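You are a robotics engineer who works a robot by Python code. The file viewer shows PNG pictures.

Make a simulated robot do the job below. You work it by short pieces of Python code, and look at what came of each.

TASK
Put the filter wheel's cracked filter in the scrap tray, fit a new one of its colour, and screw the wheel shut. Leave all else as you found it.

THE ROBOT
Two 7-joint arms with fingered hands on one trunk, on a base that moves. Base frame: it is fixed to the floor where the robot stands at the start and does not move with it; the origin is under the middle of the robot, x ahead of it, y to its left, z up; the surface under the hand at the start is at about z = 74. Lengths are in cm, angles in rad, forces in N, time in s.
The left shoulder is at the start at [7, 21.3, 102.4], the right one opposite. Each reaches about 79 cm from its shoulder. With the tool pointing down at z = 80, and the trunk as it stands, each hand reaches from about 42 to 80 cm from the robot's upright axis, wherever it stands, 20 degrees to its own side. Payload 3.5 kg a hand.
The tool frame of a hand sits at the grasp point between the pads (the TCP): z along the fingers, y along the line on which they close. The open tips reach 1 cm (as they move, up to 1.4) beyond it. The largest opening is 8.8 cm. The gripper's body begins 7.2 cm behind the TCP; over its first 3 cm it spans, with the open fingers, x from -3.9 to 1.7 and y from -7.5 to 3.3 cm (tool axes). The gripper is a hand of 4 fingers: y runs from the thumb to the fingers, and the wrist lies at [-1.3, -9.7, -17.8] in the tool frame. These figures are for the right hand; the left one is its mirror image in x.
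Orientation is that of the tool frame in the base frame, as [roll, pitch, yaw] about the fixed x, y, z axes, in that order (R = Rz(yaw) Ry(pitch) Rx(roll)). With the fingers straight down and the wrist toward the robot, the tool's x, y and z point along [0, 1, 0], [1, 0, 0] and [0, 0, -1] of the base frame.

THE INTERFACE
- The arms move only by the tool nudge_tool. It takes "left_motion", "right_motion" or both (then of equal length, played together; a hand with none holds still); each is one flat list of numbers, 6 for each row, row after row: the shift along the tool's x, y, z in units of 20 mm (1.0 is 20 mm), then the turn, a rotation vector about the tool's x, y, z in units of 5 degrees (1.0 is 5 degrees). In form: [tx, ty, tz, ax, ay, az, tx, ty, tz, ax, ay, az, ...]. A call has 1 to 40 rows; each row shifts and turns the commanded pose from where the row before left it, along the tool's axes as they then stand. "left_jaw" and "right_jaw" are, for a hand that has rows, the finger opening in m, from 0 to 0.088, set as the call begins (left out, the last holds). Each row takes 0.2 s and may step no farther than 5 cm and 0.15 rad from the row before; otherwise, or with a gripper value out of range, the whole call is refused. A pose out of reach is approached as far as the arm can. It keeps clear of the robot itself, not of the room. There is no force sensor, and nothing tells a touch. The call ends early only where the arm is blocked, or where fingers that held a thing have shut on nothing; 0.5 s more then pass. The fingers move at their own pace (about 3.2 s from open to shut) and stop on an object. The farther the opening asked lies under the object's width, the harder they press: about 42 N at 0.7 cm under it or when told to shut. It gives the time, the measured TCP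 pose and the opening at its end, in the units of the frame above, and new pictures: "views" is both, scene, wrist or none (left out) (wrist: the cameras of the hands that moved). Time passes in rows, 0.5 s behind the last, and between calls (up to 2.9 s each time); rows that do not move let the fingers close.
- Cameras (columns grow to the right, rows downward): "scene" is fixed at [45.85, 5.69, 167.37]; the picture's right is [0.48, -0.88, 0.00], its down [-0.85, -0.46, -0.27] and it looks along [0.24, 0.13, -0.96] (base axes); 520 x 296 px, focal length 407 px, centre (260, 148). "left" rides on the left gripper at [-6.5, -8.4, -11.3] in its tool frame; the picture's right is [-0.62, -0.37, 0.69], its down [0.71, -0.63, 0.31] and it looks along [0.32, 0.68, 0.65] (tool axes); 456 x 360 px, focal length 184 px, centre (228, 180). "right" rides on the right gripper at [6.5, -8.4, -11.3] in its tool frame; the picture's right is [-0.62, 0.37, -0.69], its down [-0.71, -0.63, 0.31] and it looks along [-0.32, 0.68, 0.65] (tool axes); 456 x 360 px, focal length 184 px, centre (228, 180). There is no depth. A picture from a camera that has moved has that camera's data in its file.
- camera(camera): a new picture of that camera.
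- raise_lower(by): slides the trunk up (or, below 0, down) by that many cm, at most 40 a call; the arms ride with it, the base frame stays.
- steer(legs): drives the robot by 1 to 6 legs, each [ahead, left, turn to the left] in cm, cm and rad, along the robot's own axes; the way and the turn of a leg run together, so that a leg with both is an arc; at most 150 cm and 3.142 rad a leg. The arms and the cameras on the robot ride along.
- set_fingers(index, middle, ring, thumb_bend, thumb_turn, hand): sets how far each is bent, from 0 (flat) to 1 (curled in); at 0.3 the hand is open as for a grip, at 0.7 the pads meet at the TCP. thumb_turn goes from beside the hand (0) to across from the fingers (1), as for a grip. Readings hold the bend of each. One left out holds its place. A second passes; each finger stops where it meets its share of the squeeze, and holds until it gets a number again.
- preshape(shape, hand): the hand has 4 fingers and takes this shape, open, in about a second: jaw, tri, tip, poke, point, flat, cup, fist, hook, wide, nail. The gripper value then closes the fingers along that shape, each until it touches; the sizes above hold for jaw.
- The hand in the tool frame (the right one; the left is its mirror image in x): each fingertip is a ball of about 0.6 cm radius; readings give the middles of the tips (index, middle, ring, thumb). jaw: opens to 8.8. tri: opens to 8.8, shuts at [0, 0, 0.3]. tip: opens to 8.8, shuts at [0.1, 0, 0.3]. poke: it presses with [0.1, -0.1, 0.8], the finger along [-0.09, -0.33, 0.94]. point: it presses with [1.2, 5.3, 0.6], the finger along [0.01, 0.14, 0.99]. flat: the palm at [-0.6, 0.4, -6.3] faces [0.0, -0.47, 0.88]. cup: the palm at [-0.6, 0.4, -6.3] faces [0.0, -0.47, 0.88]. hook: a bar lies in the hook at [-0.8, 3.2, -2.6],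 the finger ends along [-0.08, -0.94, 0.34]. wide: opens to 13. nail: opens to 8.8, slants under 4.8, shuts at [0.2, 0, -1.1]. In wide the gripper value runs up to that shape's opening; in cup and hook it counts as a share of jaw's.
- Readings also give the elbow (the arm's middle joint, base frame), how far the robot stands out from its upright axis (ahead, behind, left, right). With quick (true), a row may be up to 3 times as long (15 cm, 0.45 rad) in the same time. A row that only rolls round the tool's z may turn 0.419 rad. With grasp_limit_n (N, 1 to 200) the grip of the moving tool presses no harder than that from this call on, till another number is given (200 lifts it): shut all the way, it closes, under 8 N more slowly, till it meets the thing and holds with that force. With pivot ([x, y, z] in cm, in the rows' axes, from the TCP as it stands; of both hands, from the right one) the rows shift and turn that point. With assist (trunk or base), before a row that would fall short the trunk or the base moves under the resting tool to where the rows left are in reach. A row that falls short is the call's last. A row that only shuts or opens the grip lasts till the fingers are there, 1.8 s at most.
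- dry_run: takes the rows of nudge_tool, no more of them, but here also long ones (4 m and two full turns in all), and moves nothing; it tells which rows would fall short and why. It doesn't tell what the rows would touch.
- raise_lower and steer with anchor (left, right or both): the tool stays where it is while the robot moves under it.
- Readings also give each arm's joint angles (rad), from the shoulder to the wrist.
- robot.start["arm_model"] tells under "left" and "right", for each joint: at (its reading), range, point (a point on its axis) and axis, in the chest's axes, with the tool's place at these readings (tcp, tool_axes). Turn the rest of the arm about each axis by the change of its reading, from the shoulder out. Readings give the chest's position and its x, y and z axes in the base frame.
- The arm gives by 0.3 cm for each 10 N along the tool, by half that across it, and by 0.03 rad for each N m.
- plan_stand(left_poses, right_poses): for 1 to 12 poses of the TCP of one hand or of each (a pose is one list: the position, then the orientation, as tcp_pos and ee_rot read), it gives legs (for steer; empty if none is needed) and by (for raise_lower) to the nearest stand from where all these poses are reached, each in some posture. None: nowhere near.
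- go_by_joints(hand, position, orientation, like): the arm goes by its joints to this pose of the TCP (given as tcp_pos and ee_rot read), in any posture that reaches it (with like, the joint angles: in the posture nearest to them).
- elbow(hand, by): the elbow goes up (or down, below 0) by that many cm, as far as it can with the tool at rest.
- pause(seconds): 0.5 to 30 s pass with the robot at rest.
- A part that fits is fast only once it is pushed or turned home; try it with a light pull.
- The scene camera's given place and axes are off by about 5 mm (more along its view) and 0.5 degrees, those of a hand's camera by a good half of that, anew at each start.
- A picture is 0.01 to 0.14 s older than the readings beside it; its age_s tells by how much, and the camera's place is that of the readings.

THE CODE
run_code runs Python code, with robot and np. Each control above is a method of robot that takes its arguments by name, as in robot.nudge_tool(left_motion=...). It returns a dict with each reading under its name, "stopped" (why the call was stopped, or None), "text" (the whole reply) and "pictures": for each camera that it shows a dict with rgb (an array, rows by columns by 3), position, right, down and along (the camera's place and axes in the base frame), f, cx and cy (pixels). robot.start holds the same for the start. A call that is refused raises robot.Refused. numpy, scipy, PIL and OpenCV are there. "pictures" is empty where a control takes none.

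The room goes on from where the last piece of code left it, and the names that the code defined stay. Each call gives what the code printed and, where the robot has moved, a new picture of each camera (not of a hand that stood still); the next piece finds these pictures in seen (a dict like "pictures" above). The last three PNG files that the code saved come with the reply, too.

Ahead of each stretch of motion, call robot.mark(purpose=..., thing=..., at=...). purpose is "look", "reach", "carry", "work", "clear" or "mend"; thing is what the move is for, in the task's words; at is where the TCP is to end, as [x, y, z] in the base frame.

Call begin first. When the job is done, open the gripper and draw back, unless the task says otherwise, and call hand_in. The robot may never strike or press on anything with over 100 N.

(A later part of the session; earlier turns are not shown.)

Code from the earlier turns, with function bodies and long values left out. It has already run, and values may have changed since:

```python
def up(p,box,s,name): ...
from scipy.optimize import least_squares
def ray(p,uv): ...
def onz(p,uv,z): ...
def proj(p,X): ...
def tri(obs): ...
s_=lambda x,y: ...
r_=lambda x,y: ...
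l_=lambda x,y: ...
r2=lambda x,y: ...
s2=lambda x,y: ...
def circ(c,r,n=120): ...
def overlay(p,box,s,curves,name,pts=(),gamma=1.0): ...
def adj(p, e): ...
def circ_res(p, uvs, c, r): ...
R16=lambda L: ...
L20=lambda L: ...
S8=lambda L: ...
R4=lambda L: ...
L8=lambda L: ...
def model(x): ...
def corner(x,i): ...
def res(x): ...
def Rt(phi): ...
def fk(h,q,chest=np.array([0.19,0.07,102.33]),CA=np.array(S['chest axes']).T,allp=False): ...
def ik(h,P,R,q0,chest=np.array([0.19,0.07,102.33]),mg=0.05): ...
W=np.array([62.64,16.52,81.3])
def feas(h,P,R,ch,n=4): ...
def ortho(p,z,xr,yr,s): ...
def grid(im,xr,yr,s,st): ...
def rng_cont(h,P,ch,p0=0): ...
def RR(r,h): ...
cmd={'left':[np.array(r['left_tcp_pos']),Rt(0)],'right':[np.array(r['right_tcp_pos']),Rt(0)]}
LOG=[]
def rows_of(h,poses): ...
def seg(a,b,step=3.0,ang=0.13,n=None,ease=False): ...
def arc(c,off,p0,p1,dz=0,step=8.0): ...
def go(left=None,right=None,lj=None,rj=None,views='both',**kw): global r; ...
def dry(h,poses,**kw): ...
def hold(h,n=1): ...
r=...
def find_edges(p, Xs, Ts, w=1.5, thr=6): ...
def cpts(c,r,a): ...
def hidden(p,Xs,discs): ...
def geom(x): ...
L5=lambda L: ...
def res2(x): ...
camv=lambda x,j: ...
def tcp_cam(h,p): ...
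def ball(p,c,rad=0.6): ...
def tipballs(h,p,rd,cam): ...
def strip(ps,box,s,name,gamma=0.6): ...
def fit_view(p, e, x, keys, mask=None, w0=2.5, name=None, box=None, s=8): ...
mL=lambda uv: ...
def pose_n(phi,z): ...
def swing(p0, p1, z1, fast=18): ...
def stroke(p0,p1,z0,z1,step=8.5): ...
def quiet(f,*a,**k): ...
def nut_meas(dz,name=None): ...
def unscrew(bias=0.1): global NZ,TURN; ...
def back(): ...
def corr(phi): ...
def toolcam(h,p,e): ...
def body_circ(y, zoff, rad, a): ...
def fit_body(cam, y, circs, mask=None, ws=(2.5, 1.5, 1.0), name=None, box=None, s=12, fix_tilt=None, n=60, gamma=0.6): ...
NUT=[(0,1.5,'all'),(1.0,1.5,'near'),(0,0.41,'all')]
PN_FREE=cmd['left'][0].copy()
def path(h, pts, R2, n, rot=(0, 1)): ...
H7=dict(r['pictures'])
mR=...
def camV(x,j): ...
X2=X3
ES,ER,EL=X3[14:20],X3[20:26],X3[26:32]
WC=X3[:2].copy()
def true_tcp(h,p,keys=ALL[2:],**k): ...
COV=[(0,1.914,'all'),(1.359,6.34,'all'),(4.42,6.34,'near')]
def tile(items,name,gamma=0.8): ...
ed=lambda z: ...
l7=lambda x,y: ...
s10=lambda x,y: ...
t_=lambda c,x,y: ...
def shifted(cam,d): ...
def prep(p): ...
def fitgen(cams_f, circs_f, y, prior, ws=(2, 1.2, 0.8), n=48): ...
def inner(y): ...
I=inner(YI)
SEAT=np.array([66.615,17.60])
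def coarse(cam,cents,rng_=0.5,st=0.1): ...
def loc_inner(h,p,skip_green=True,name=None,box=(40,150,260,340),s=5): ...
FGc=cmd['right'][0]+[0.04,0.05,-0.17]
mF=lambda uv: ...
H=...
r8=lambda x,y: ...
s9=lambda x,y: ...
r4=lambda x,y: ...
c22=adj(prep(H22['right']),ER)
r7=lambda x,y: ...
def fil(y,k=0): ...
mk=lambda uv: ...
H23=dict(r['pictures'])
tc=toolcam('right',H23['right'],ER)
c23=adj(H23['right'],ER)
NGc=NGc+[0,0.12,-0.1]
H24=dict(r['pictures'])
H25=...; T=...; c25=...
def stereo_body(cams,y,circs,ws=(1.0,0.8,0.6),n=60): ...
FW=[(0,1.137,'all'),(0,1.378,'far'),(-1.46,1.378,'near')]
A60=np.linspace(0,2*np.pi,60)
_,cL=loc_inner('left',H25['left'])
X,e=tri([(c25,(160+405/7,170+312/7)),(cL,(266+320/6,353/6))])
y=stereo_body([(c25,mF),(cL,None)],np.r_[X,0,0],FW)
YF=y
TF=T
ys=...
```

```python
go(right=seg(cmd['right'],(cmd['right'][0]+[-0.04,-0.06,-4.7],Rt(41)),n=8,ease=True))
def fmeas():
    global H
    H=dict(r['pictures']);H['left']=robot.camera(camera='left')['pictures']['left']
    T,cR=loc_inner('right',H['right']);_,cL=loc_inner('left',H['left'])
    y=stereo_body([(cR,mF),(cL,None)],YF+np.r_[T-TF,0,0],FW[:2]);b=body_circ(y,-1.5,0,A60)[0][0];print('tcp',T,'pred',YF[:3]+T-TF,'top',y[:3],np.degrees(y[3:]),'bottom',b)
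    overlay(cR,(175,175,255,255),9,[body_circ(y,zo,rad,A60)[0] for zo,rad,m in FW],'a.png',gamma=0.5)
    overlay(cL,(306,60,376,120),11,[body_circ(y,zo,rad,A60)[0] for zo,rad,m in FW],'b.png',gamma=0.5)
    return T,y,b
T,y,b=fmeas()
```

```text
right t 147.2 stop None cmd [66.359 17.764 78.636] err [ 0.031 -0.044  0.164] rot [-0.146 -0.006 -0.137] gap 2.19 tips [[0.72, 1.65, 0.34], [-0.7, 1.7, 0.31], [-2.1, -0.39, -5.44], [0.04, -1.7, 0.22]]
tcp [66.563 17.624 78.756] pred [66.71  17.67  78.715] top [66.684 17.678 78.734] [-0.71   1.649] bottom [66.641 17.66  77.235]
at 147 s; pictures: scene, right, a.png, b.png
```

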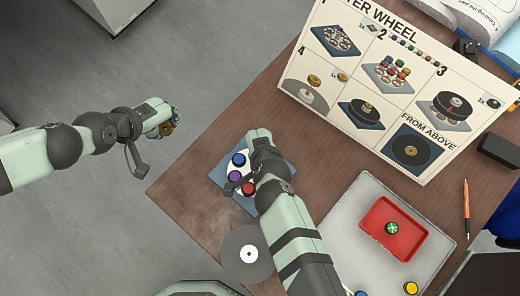

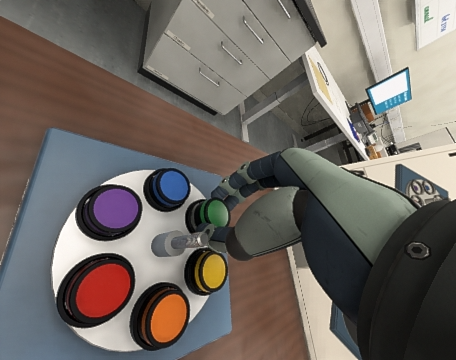

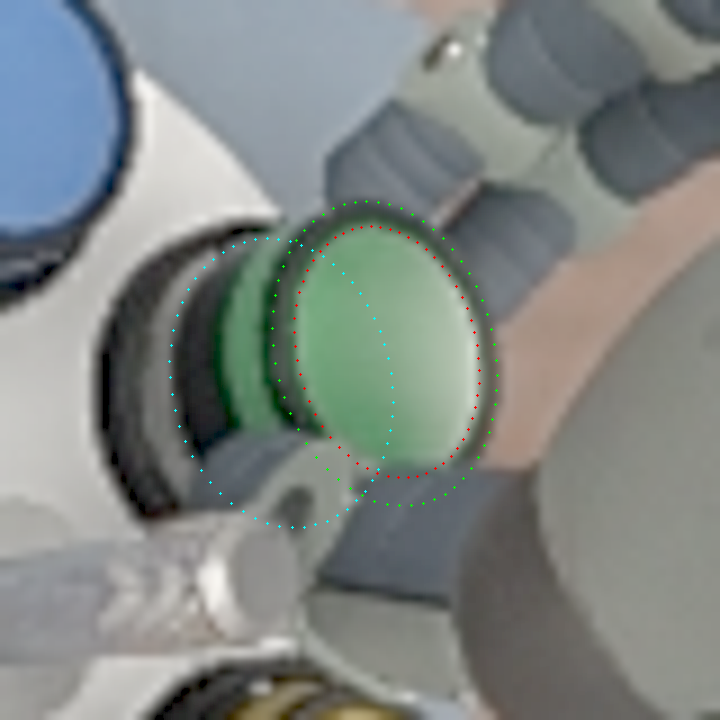

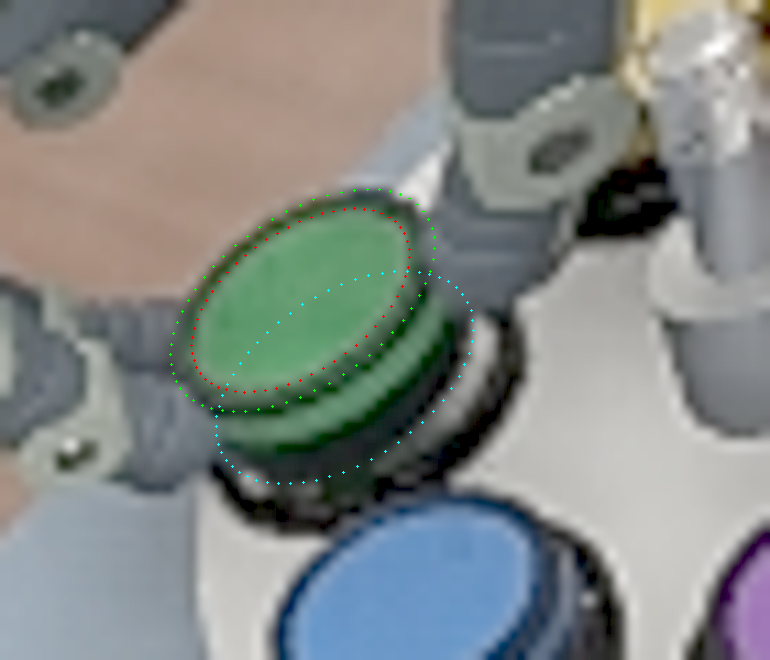

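```python
P=cmd['right'][0]+[-0.02,-0.06,0]
robot.mark(purpose='work',thing="new green filter",at=(P+[0,0,-0.9]).tolist())
go(right=[(P+[0,0,-dz],Rt(41)) for dz in (0.1,0.3,0.5,0.7,0.9)])
T,y,b=fmeas()
```

```text
right t 148.5 stop None cmd [66.339 17.704 77.736] err [0.151 0.066 0.344] rot [ 0.043 -0.311  0.093] gap 2.23 tips [[0.72, 1.65, 0.34], [-0.73, 1.57, 0.34], [-2.1, -0.39, -5.44], [0.0, -1.81, 0.19]]
tcp [66.551 17.574 78.176] pred [66.698 17.62  78.135] top [66.657 17.615 78.163] [-0.472  1.023] bottom [66.63  17.603 76.664]
at 149 s; pictures: scene, right, a.png, b.png
```

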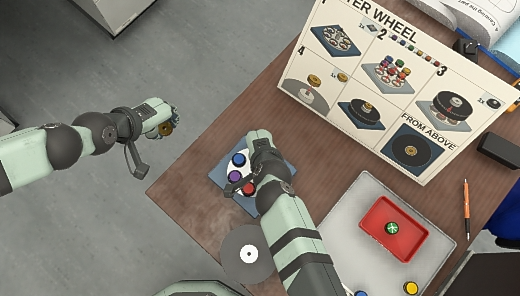

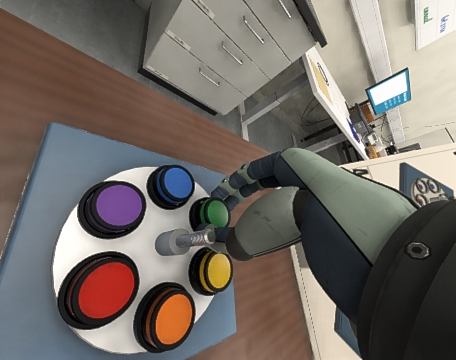

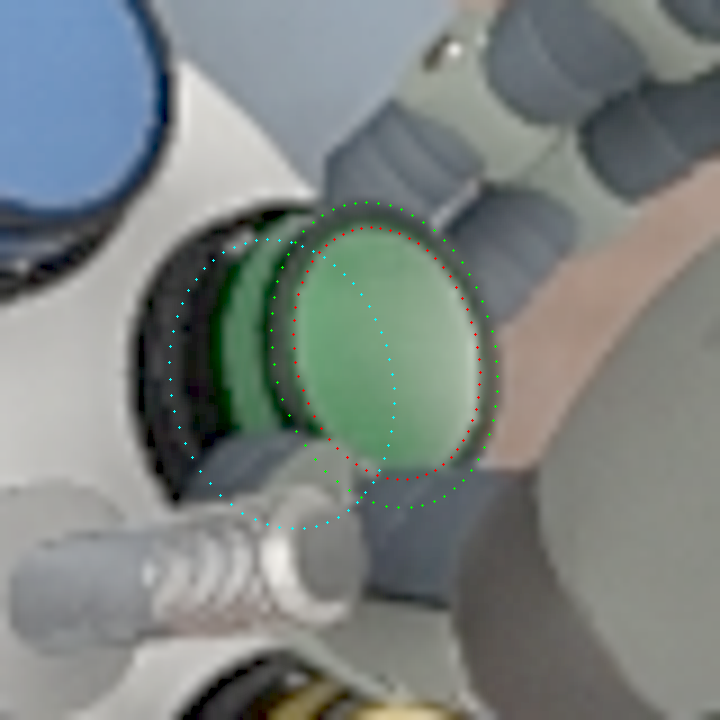

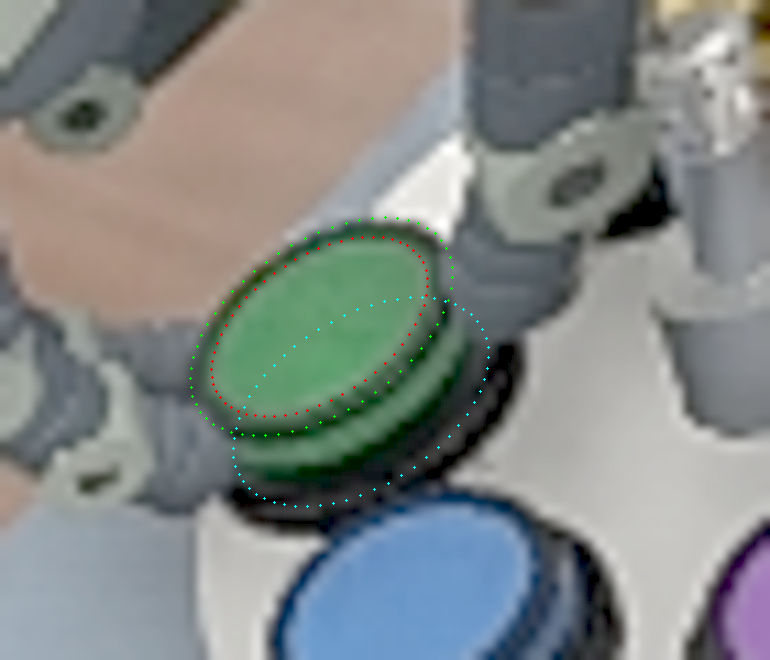

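```python
P=cmd['right'][0].copy()
robot.mark(purpose='clear',thing="new green filter",at=(P+[0,0,5.6]).tolist())
go(right=[(P+[0,0,dz],Rt(41)) for dz in (0.1,0.2,0.3,0.3)],rj=3.8)
YF,TF=y.copy(),T.copy();YF[2]-=0.08
T,y,b=fmeas()
```

```text
right t 149.8 stop None cmd [66.339 17.704 78.036] err [ 0.101 -0.324  0.174] rot [-0.146 -0.006 -0.137] gap 3.84 tips [[0.74, 2.35, 0.34], [-0.63, 2.69, 0.27], [-2.1, -0.47, -5.0], [0.0, -2.66, 0.18]]
tcp [66.531 17.411 78.1  ] pred [66.636 17.452 78.007] top [66.583 17.57  78.057] [0.231 1.272] bottom [66.55  17.576 76.557]
at 150 s; pictures: scene, right, a.png, b.png
```

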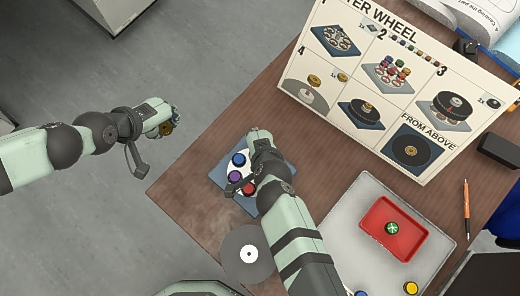

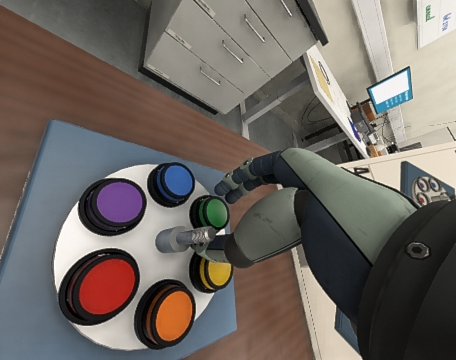

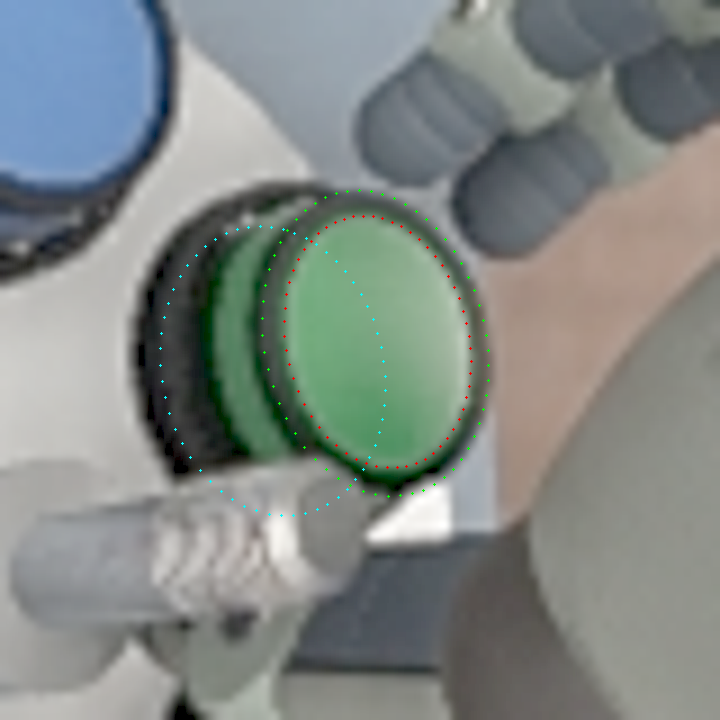

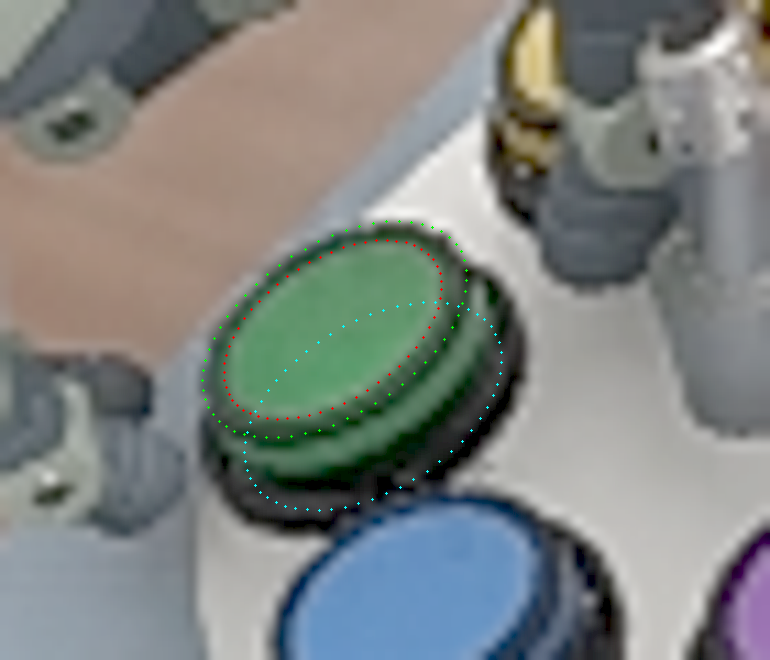

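```python
P=cmd['right'][0].copy()
go(right=[(P+[0.03,0.1,dz],Rt(41)) for dz in (0.4,1.4,2.9,4.4,5.4)],views='none')
CG=np.array([46.45,8.13,78.2])
robot.mark(purpose='reach',thing="filter wheel's cover",at=CG.tolist())
ps=path('right',[[62,15.5,84.6],[49.5,9.6,83.6],CG+[0,0,2.8],CG],Rt(55),17,rot=(0,0.8))
d=dry('right',ps)
if 'fall short' not in d['text']:
    go(right=ps,rj=5.4);H26=dict(r['pictures']);H26['left']=robot.camera(camera='left')['pictures']['left']
    y=fit_body(toolcam('right',H26['right'],ER),[0,0,0,0,0],COV,mR,name='a.png',box=(60,130,280,340),s=4,n=100);print(y[:3],np.degrees(y[3:]));YC=y
    _,cL=loc_inner('left',H26['left'],name='b.png',box=(316,30,456,150),s=7)
    overlay(H26['scene'],(205,128,300,222),8,[],'c.png',gamma=0.8)
```

```text
right t 151.3 stop None cmd [66.369 17.804 83.436] err [-0.039 -0.034 -0.016] rot [-0.146 -0.006 -0.137] gap 3.91 tips [[0.74, 2.35, 0.34], [-0.73, 2.48, 0.3], [-2.12, -0.61, -4.71], [0.0, -2.66, 0.18]]
every row is in reach
right fingertips at the last pose, as now bent (base frame): [[47.3, 10.5, 77.9], [48.5, 9.8, 77.9], [47.9, 6.4, 82.9], [45.0, 6.0, 78.0]]
right t 155.0 stop None cmd [46.45  8.13 78.2 ] err [ 0.03  0.02 -0.02] rot [-0.127 -0.121 -0.271] gap 5.17 tips [[0.66, 3.27, 0.37], [-0.72, 3.29, 0.3], [-2.12, -0.61, -4.71], [-0.06, -3.4, 0.14]]
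[ 0.008  0.077 -0.016] [0.066 0.316]
at 155 s; pictures: scene, right, a.png, b.png, c.png
```

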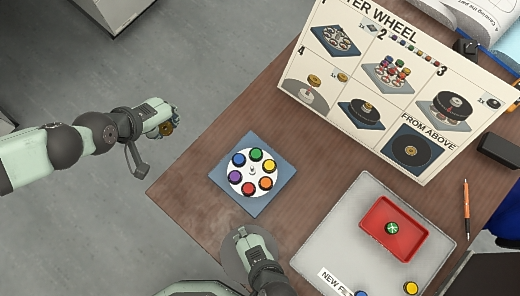

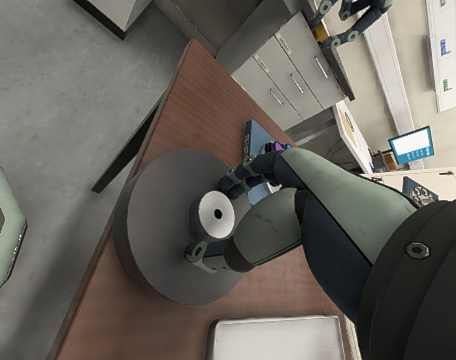

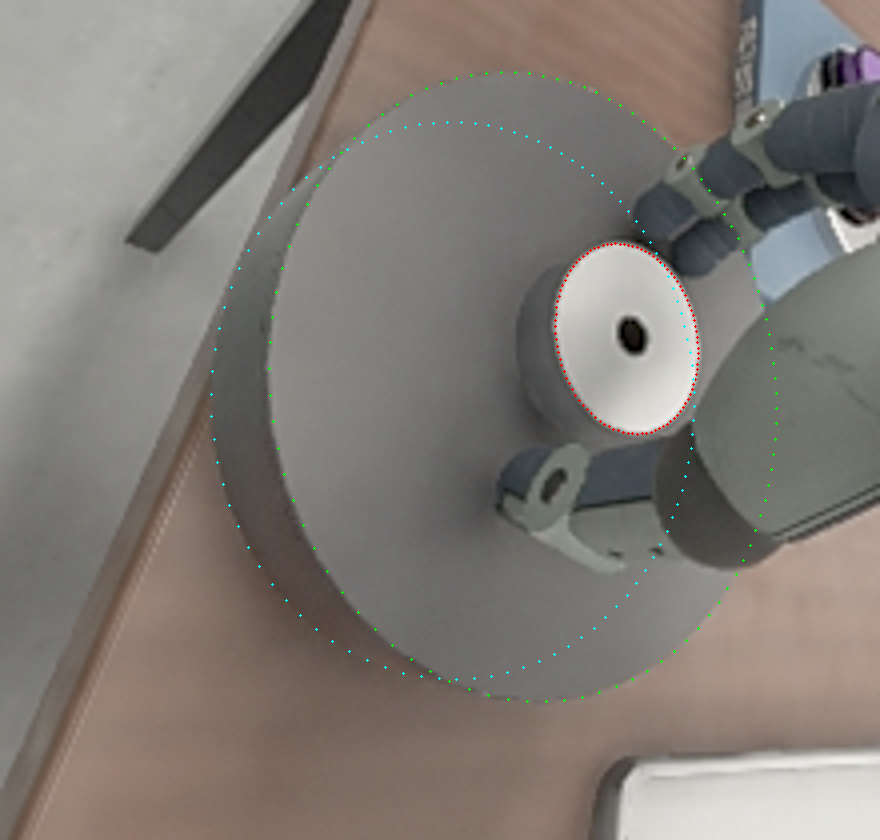

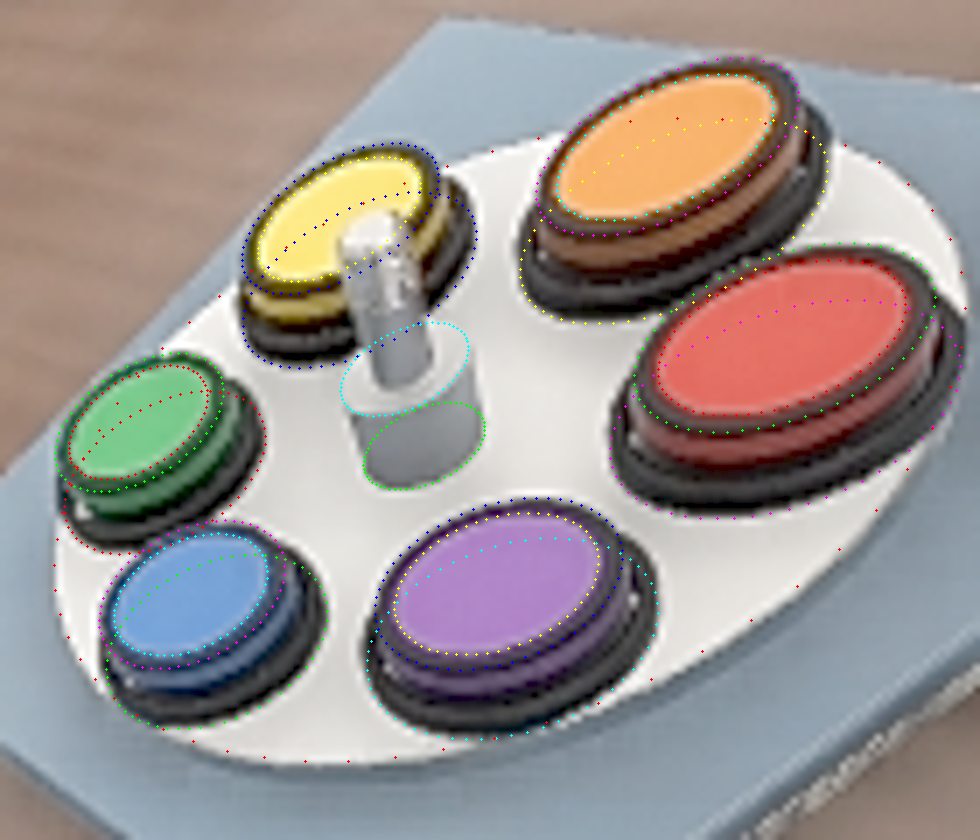

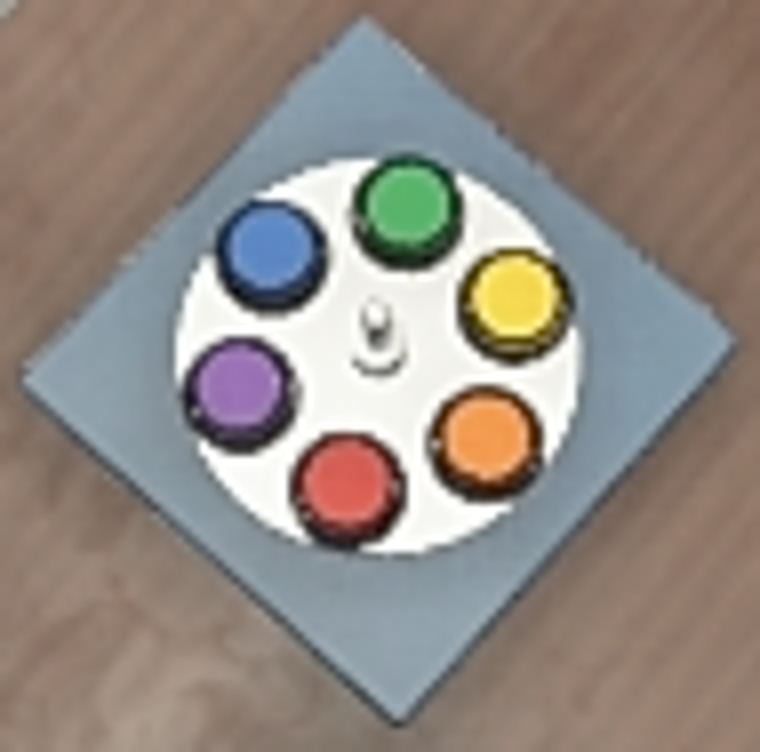

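```python
go(right=hold('right',2),rj=2.2,grasp_limit_n=18,views='none')
if 2.6<r['right_finger_gap']<3.6:
    robot.mark(purpose='carry',thing="filter wheel's cover",at=[62.55,16.45,80.2])
    K2=np.array([62.55,16.45,83.8])
    ps=path('right',[CG+[0,0,2.5],[48,8.9,85],[55,12.5,87.5],[61.3,15.8,86.8],K2+[0,0,1.2],K2],Rt(35),20,rot=(0.1,0.85))
    d=dry('right',ps)
    if 'fall short' not in d['text']:
        go(right=ps)
def cmeas():
    global H
    H=dict(r['pictures']);H['left']=robot.camera(camera='left')['pictures']['left'];p=H['right']
    y=fit_body(toolcam('right',p,ER),[0,0,0,0,0],COV,mR,n=100);print('in tool',y[:3],np.degrees(y[3:]))
    Pt,Rr=tcp_cam('right',p);c=Pt+Rr@y[:3]
    CW=[(-a,b,m) for a,b,m in COV]
    # locate right camera on base edges
    cam=adj(prep(p),ER);G=geom(X2);d=np.zeros(3)
    for w in (3,1.5,1):
        E=[]
        for k in ('e0','e1','e2','e3'):
            Xs,Ts=G[k];v=np.where(~hidden(cam,Xs,[(c-[0,0,1.36],6.5),(c-[0,0,4.4],6.5)])&~mR(proj(cam,Xs)))[0]
            if len(v):
                i,uv,n=find_edges(shifted(cam,d),Xs[v],Ts[v],w)
                if len(i):E.append((Xs[v][i],uv,n))
        d=least_squares(lambda d:np.concatenate([((proj(shifted(cam,d),X)-uv)*n).sum(1) for X,uv,n in E]+[d*0.5]),d,loss='cauchy',f_scale=0.4).x
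    cR=shifted(cam,d);yr=stereo_body([(cR,mR)],np.r_[c+d,0,0],CW,ws=(2.5,1.5,1),n=100)
    cl_=dict(cL);cl_['rgb']=H['left']['rgb'];cl_.pop('_sp',None);prep(cl_)
    yl=stereo_body([(cl_,None)],yr,CW,ws=(2.5,1.5,1),n=100)
    for nme,q in (('R',yr),('L',yl)):print(nme,q[:3],np.degrees(q[3:]),'mouth off',body_circ(q,-1.76,0,A60)[0][0]-np.r_[WC,0])
    overlay(cR,(60,130,280,340),4,[body_circ(yr,zo,rad,A60)[0] for zo,rad,m in CW]+[G[k][0] for k in ('e1','e2','e3')],'a.png',gamma=0.6)
    overlay(cl_,(286,0,456,190),5,[body_circ(yl,zo,rad,A60)[0] for zo,rad,m in CW]+[G[k][0] for k in ('e0','e2','e3')],'b.png',gamma=0.6)
    return yr,yl
yr,yl=cmeas()
```

```text
right t 156.5 stop None cmd [46.45  8.13 78.2 ] err [0.05 0.05 0.01] rot [-0.127 -0.121 -0.271] gap 3.01 tips [[0.76, 2.09, 0.29], [-0.81, 2.18, 0.34], [-2.11, -0.57, -5.19], [-0.07, -2.15, 0.24]]
every row is in reach
right fingertips at the last pose, as now bent (base frame): [[63.9, 18.3, 83.5], [64.9, 17.1, 83.5], [63.3, 14.4, 89.0], [60.9, 15.2, 83.6]]
right t 160.9 stop None cmd [62.55 16.45 83.8 ] err [0.1  0.1  0.04] rot [ 0.132 -0.089  0.077] gap 2.9 tips [[0.67, 2.05, 0.27], [-0.81, 2.18, 0.34], [-2.12, -0.31, -5.51], [-0.07, -2.15, 0.24]]
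in tool [-0.066  0.139  0.037] [0.209 0.078]
R [62.885 16.387 83.791] [0.143 0.227] mouth off [ 0.18   0.009 82.031]
L [62.787 16.37  83.971] [-0.107  0.223] mouth off [ 0.082 -0.016 82.211]
at 161 s; pictures: scene, right, a.png, b.png
```

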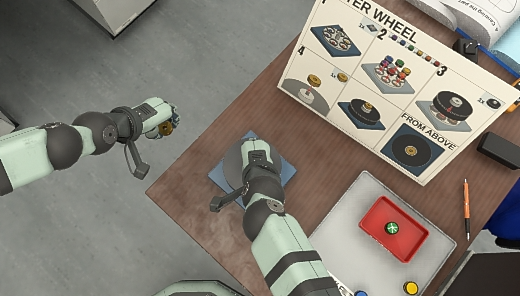

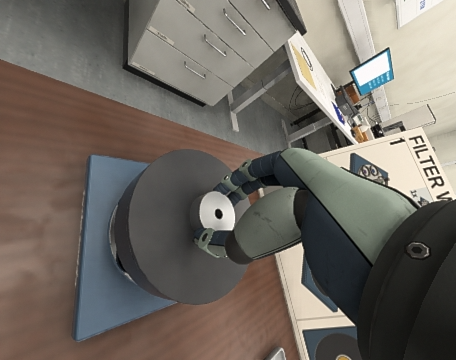

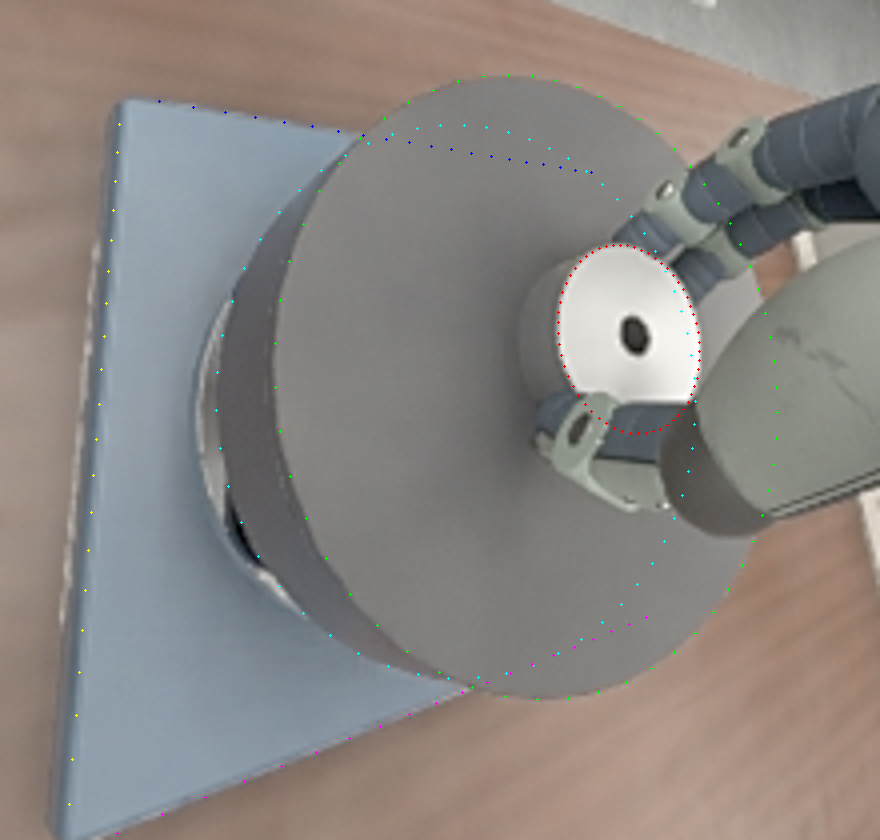

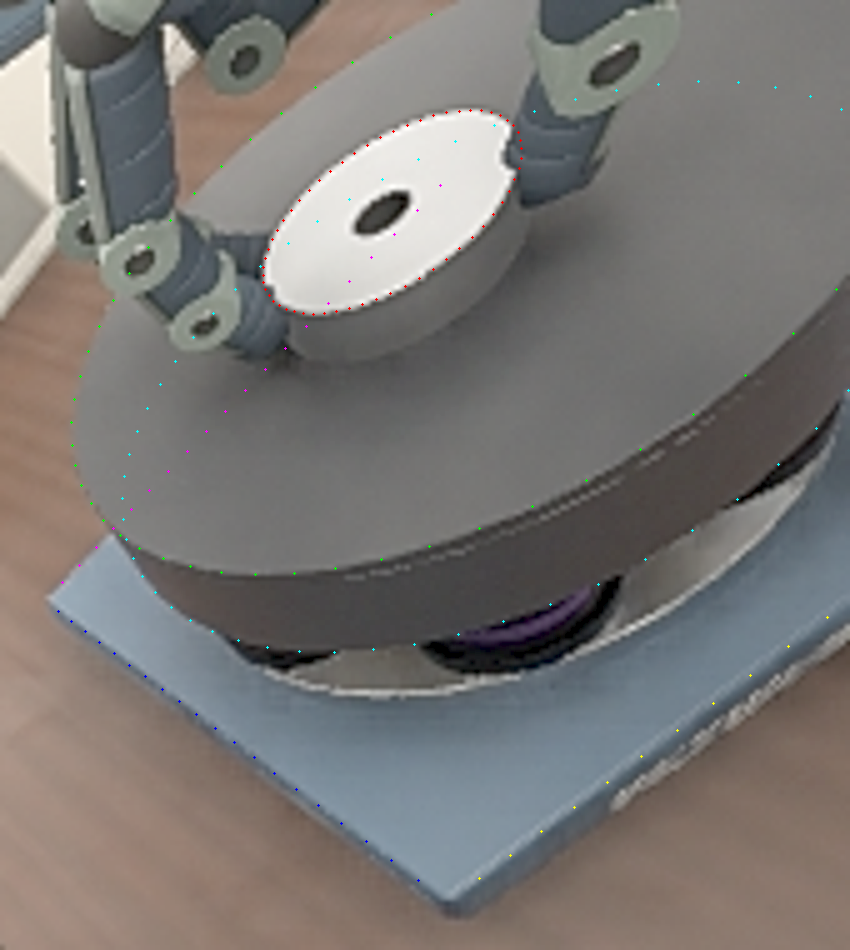

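```python
P=cmd['right'][0]+[-0.13,0.02,0]
go(right=[(P+[0,0,-dz],Rt(35)) for dz in (0.15,0.4,0.65,0.9,1.15)])
yr,yl=cmeas()
```

```text
right t 162.1 stop None cmd [62.42 16.47 82.65] err [-0.04 -0.1   0.03] rot [ 0.132 -0.089  0.077] gap 2.9 tips [[0.67, 2.05, 0.27], [-0.81, 2.18, 0.34], [-2.12, -0.31, -5.51], [-0.07, -2.15, 0.24]]
in tool [-0.066  0.141  0.033] [0.252 0.198]
R [62.728 16.427 82.691] [0.062 0.161] mouth off [ 0.025  0.046 80.931]
L [62.67  16.356 82.734] [0.148 0.096] mouth off [-0.031 -0.022 80.974]
at 162 s; pictures: scene, right, a.png, b.png
```

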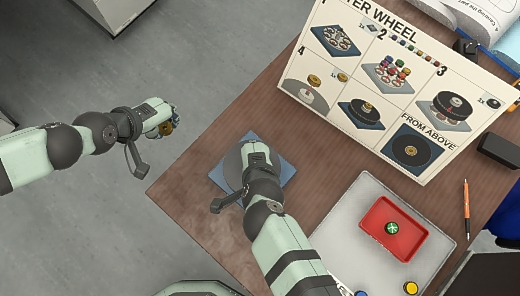

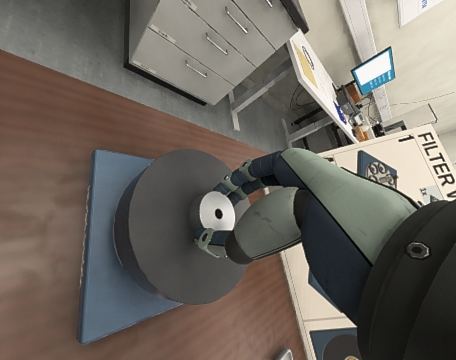

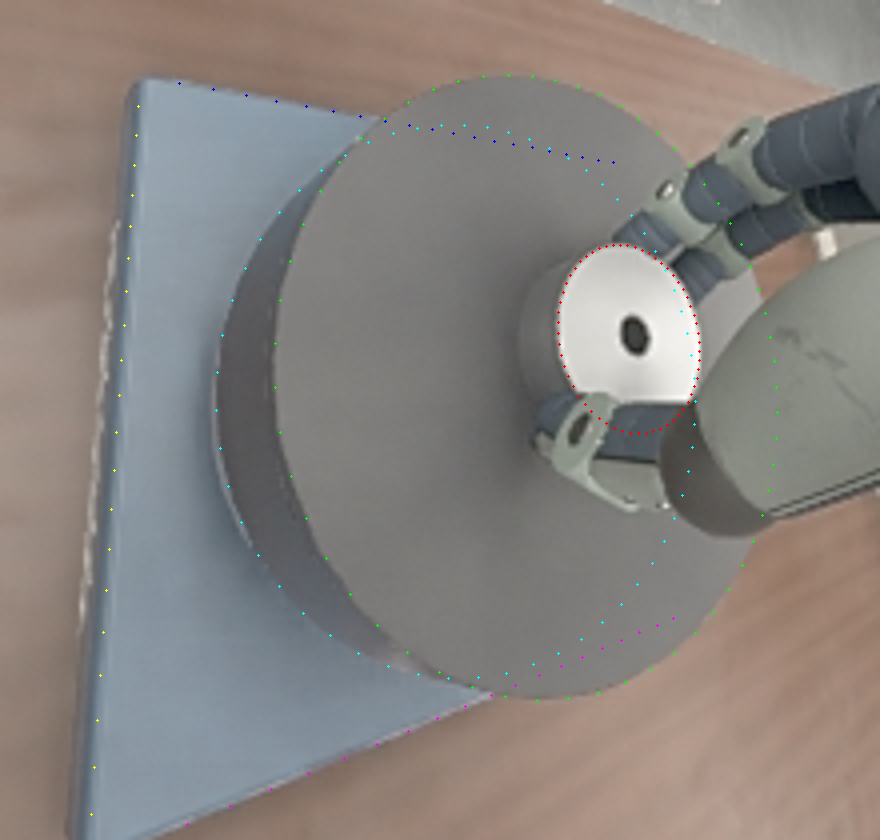

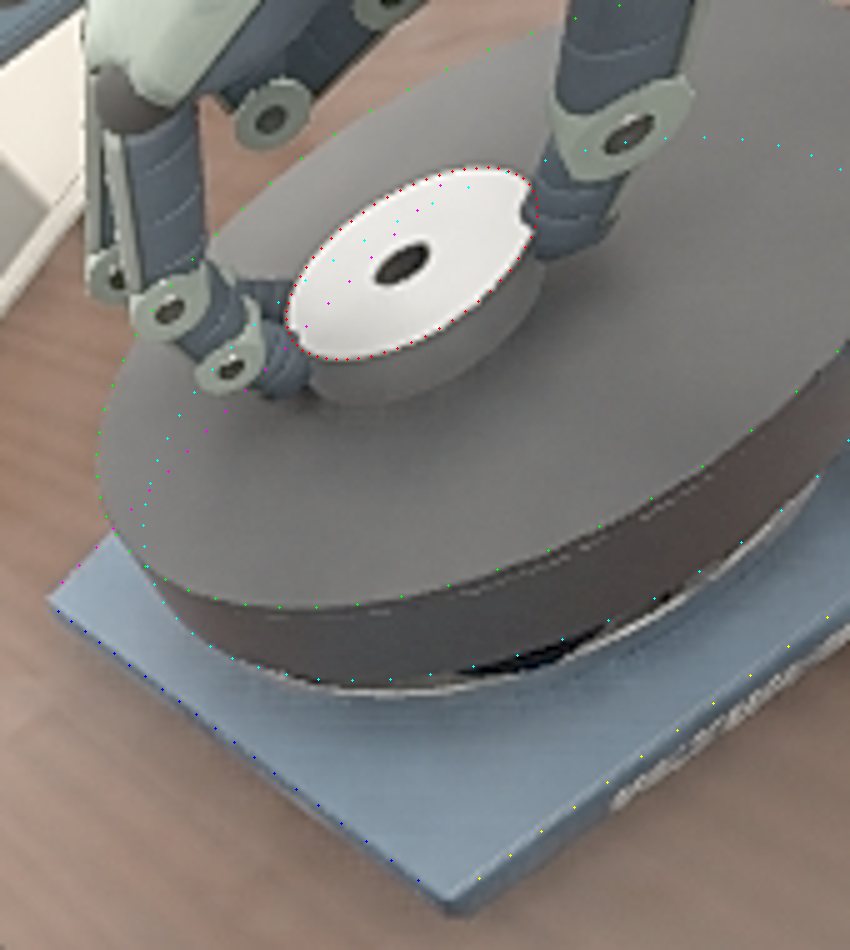

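```python
go(right=seg(cmd['right'],(np.array([62.44,16.49,80.1]),Rt(35)),n=7,ease=True))
yr,yl=cmeas()
```

```text
right t 163.8 stop None cmd [62.44 16.49 80.1 ] err [0.05 0.05 0.09] rot [ 0.198 -0.183  0.077] gap 2.92 tips [[0.67, 2.05, 0.27], [-0.81, 2.18, 0.34], [-2.12, -0.31, -5.51], [-0.1, -2.14, 0.21]]
in tool [-0.114  0.155  0.028] [0.561 0.004]
R [62.734 16.409 80.145] [-0.239  0.33 ] mouth off [ 0.026  0.019 78.385]
L [62.76  16.359 80.242] [-0.212  0.367] mouth off [ 0.05  -0.03  78.482]
at 164 s; pictures: scene, right, a.png, b.png
```

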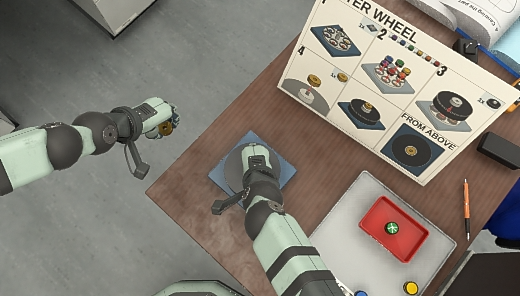

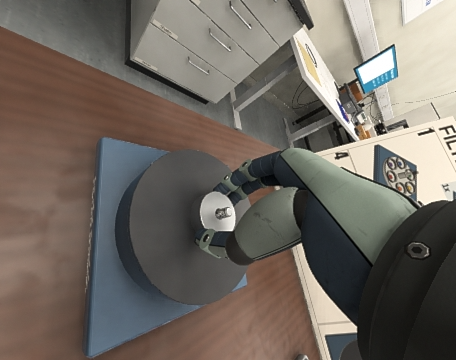

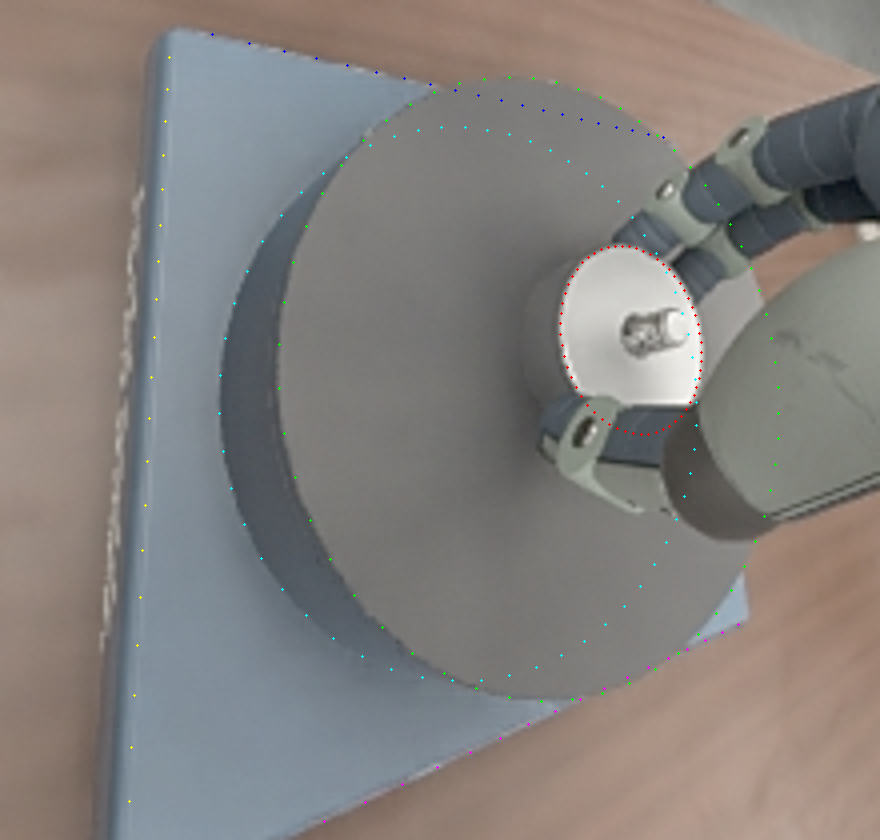

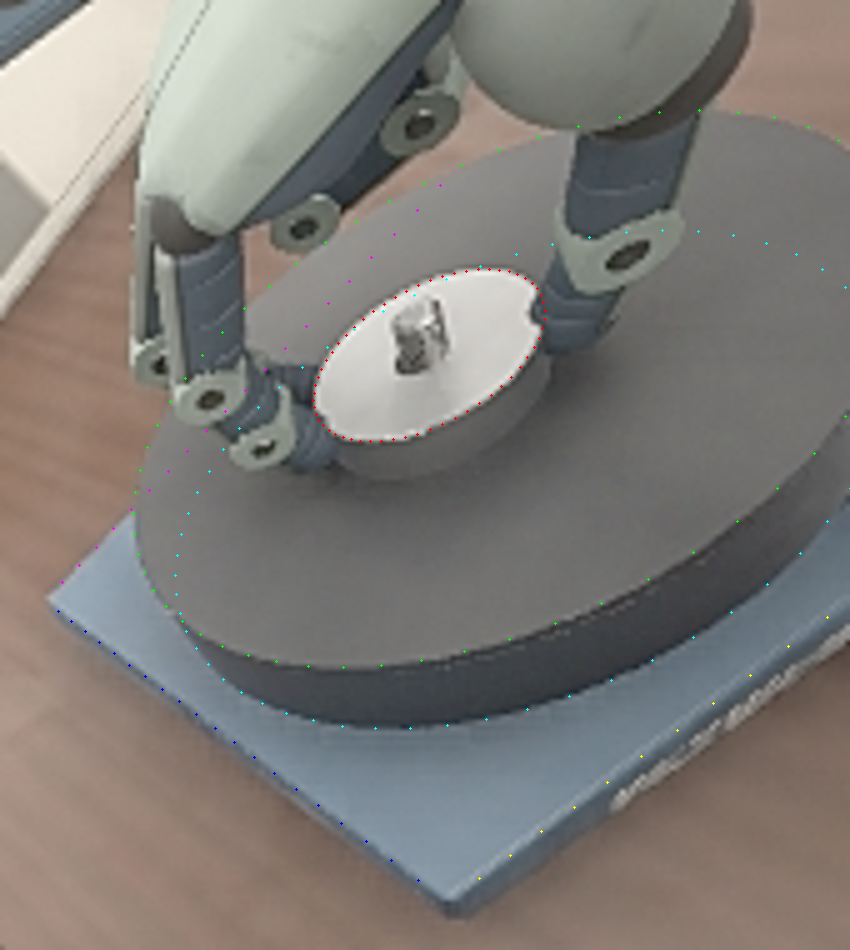

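```python
T7=true_tcp('left',H7['left']);off7=T7-(PN_FREE+[0,0,1.5]);print(T7,off7)
yn=fit_body(toolcam('left',H['left'],EL),[0,0,-0.3,0,0],NUT,mL);print('nut in tool',yn[:3],np.degrees(yn[3:]))
mouth=body_circ(yn,1.62,0,A60)[0][0];print(mouth)
NH=np.r_[WC,82.2]-Rt(60)@mouth-off7;print(NH)
P=cmd['right'][0].copy()
robot.mark(purpose='clear',thing="filter wheel's cover",at=[60,-10,90])
go(right=hold('right')+path('right',[P+[0,0,3],P+[-0.3,-3,6],[60,-10,90]],Rt(35),13),rj=5.6,views='none')
robot.mark(purpose='carry',thing="filter wheel's nut",at=(NH-[0,0,1.5]).tolist())
ps=path('left',[[62.2,20,86.8],NH+[0,0,1.0],NH],Rt(60),17,rot=(0,0.92))
d=dry('left',ps)
def nmeas(name='a.png'):
    p=r['pictures']['left'];T=true_tcp('left',p);_,Rr=tcp_cam('left',p)
    y=fit_body(toolcam('left',p,EL),YN,NUT,mL,name=name,box=(205,180,295,260),s=10)
    top=T+Rr@y[:3];m=T+Rr@body_circ(y,1.62,0,A60)[0][0]
    print('tcp',T,'tcp-cmd',T-cmd['left'][0],'nut in tool',y[:3],np.degrees(y[3:]),'top rel home',top-np.r_[WC,X2[2]],'mouth',m-np.r_[WC,X2[5]]);return T,y,top,m
YN=yn
if 'fall short' not in d['text']:
    go(left=ps);T,y,top,m=nmeas()
    p=robot.camera(camera='right')['pictures']['right'];uv=proj(p,W).astype(int)
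    overlay(p,(uv[0]-50,uv[1]-40,uv[0]+50,uv[1]+50),10,[],'b.png',gamma=0.6)
```

```text
[62.466 16.326 83.801] [-0.014 -0.134 -0.025]
nut in tool [ 0.173 -0.006 -0.333] [ 0.149 -0.307]
[ 0.164 -0.01   1.287]
[62.859 16.443 83.513]
right t 168.8 stop None cmd [ 60. -10.  90.] err [ 0.11 -0.11 -0.05] rot [ 0.226 -0.023  0.076] gap 5.54 tips [[0.76, 3.38, 0.28], [-0.84, 3.42, 0.49], [-2.09, -0.66, -4.76], [-0.04, -3.49, 0.19]]
every row is in reach
left fingertips at the last pose, as now bent (base frame): [[64.0, 17.4, 83.2], [62.8, 18.3, 83.2], [60.7, 17.3, 89.0], [61.7, 14.8, 83.3]]
left t 172.5 stop None cmd [62.859 16.443 83.513] err [-0.159 -0.043  0.097] rot [ 0.207 -0.054 -0.286] gap 2.08 tips [[-0.83, 1.55, 0.26], [0.8, 1.71, 0.34], [2.03, -0.29, -5.49], [-0.03, -1.83, 0.25]]
tcp [62.817 16.333 83.589] tcp-cmd [-0.042 -0.11   0.076] nut in tool [ 0.121 -0.002 -0.266] [-0.594  2.374] top rel home [0.014 0.01  1.996] mouth [-0.04   0.062  2.004]
at 173 s; pictures: scene, right, left, a.png, b.png
```

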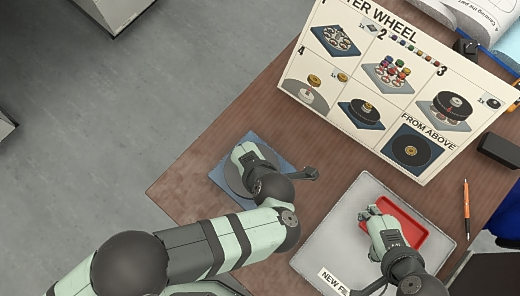

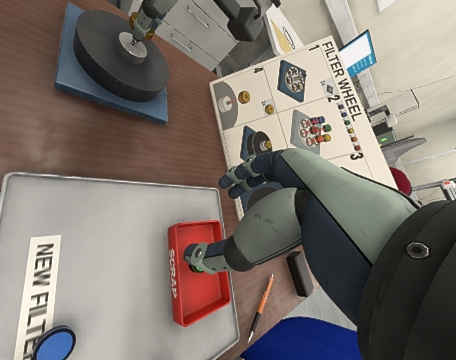

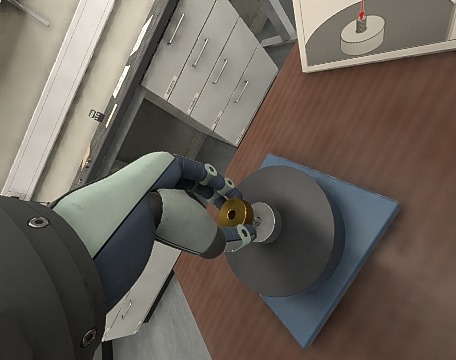

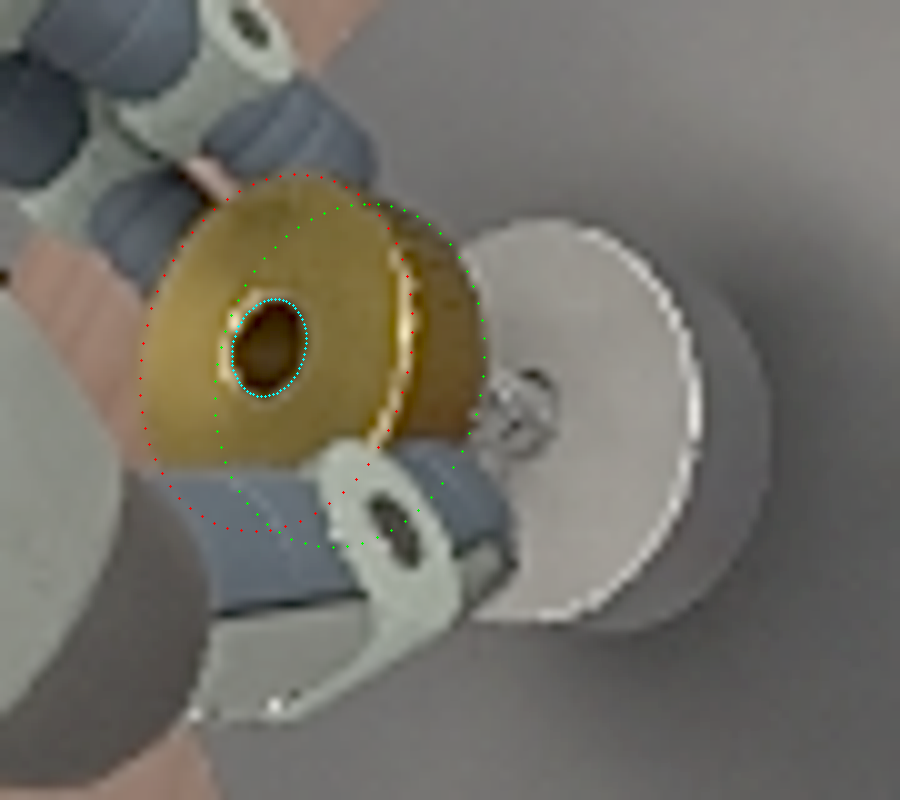

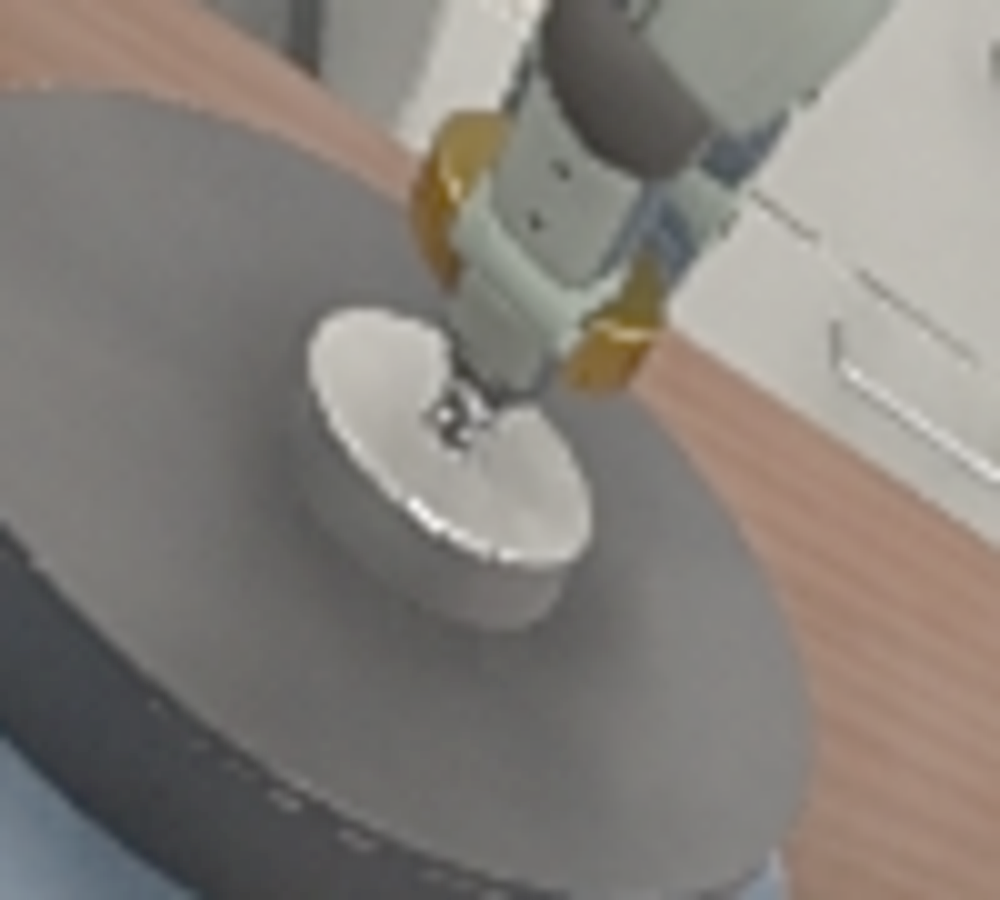

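```python
P=cmd['left'][0]+[0.02,-0.04,0]
go(left=[(P-[0,0,dz],Rt(60)) for dz in (0.25,0.5,0.7,0.9,1.1,1.3,1.5,1.62)]);T,y,top,m=nmeas()
```

```text
left t 174.5 stop None cmd [62.879 16.403 81.893] err [-0.299 -0.013  0.097] rot [ 0.207 -0.054 -0.286] gap 2.1 tips [[-0.71, 1.57, 0.31], [0.8, 1.71, 0.34], [2.03, -0.29, -5.49], [-0.03, -1.81, 0.22]]
tcp [62.834 16.309 82.025] tcp-cmd [-0.045 -0.095  0.132] nut in tool [ 0.158 -0.042 -0.356] [-0.835  0.476] top rel home [-0.022 -0.032  0.521] mouth [-0.019 -0.     0.528]
at 174 s; pictures: scene, left, a.png
```

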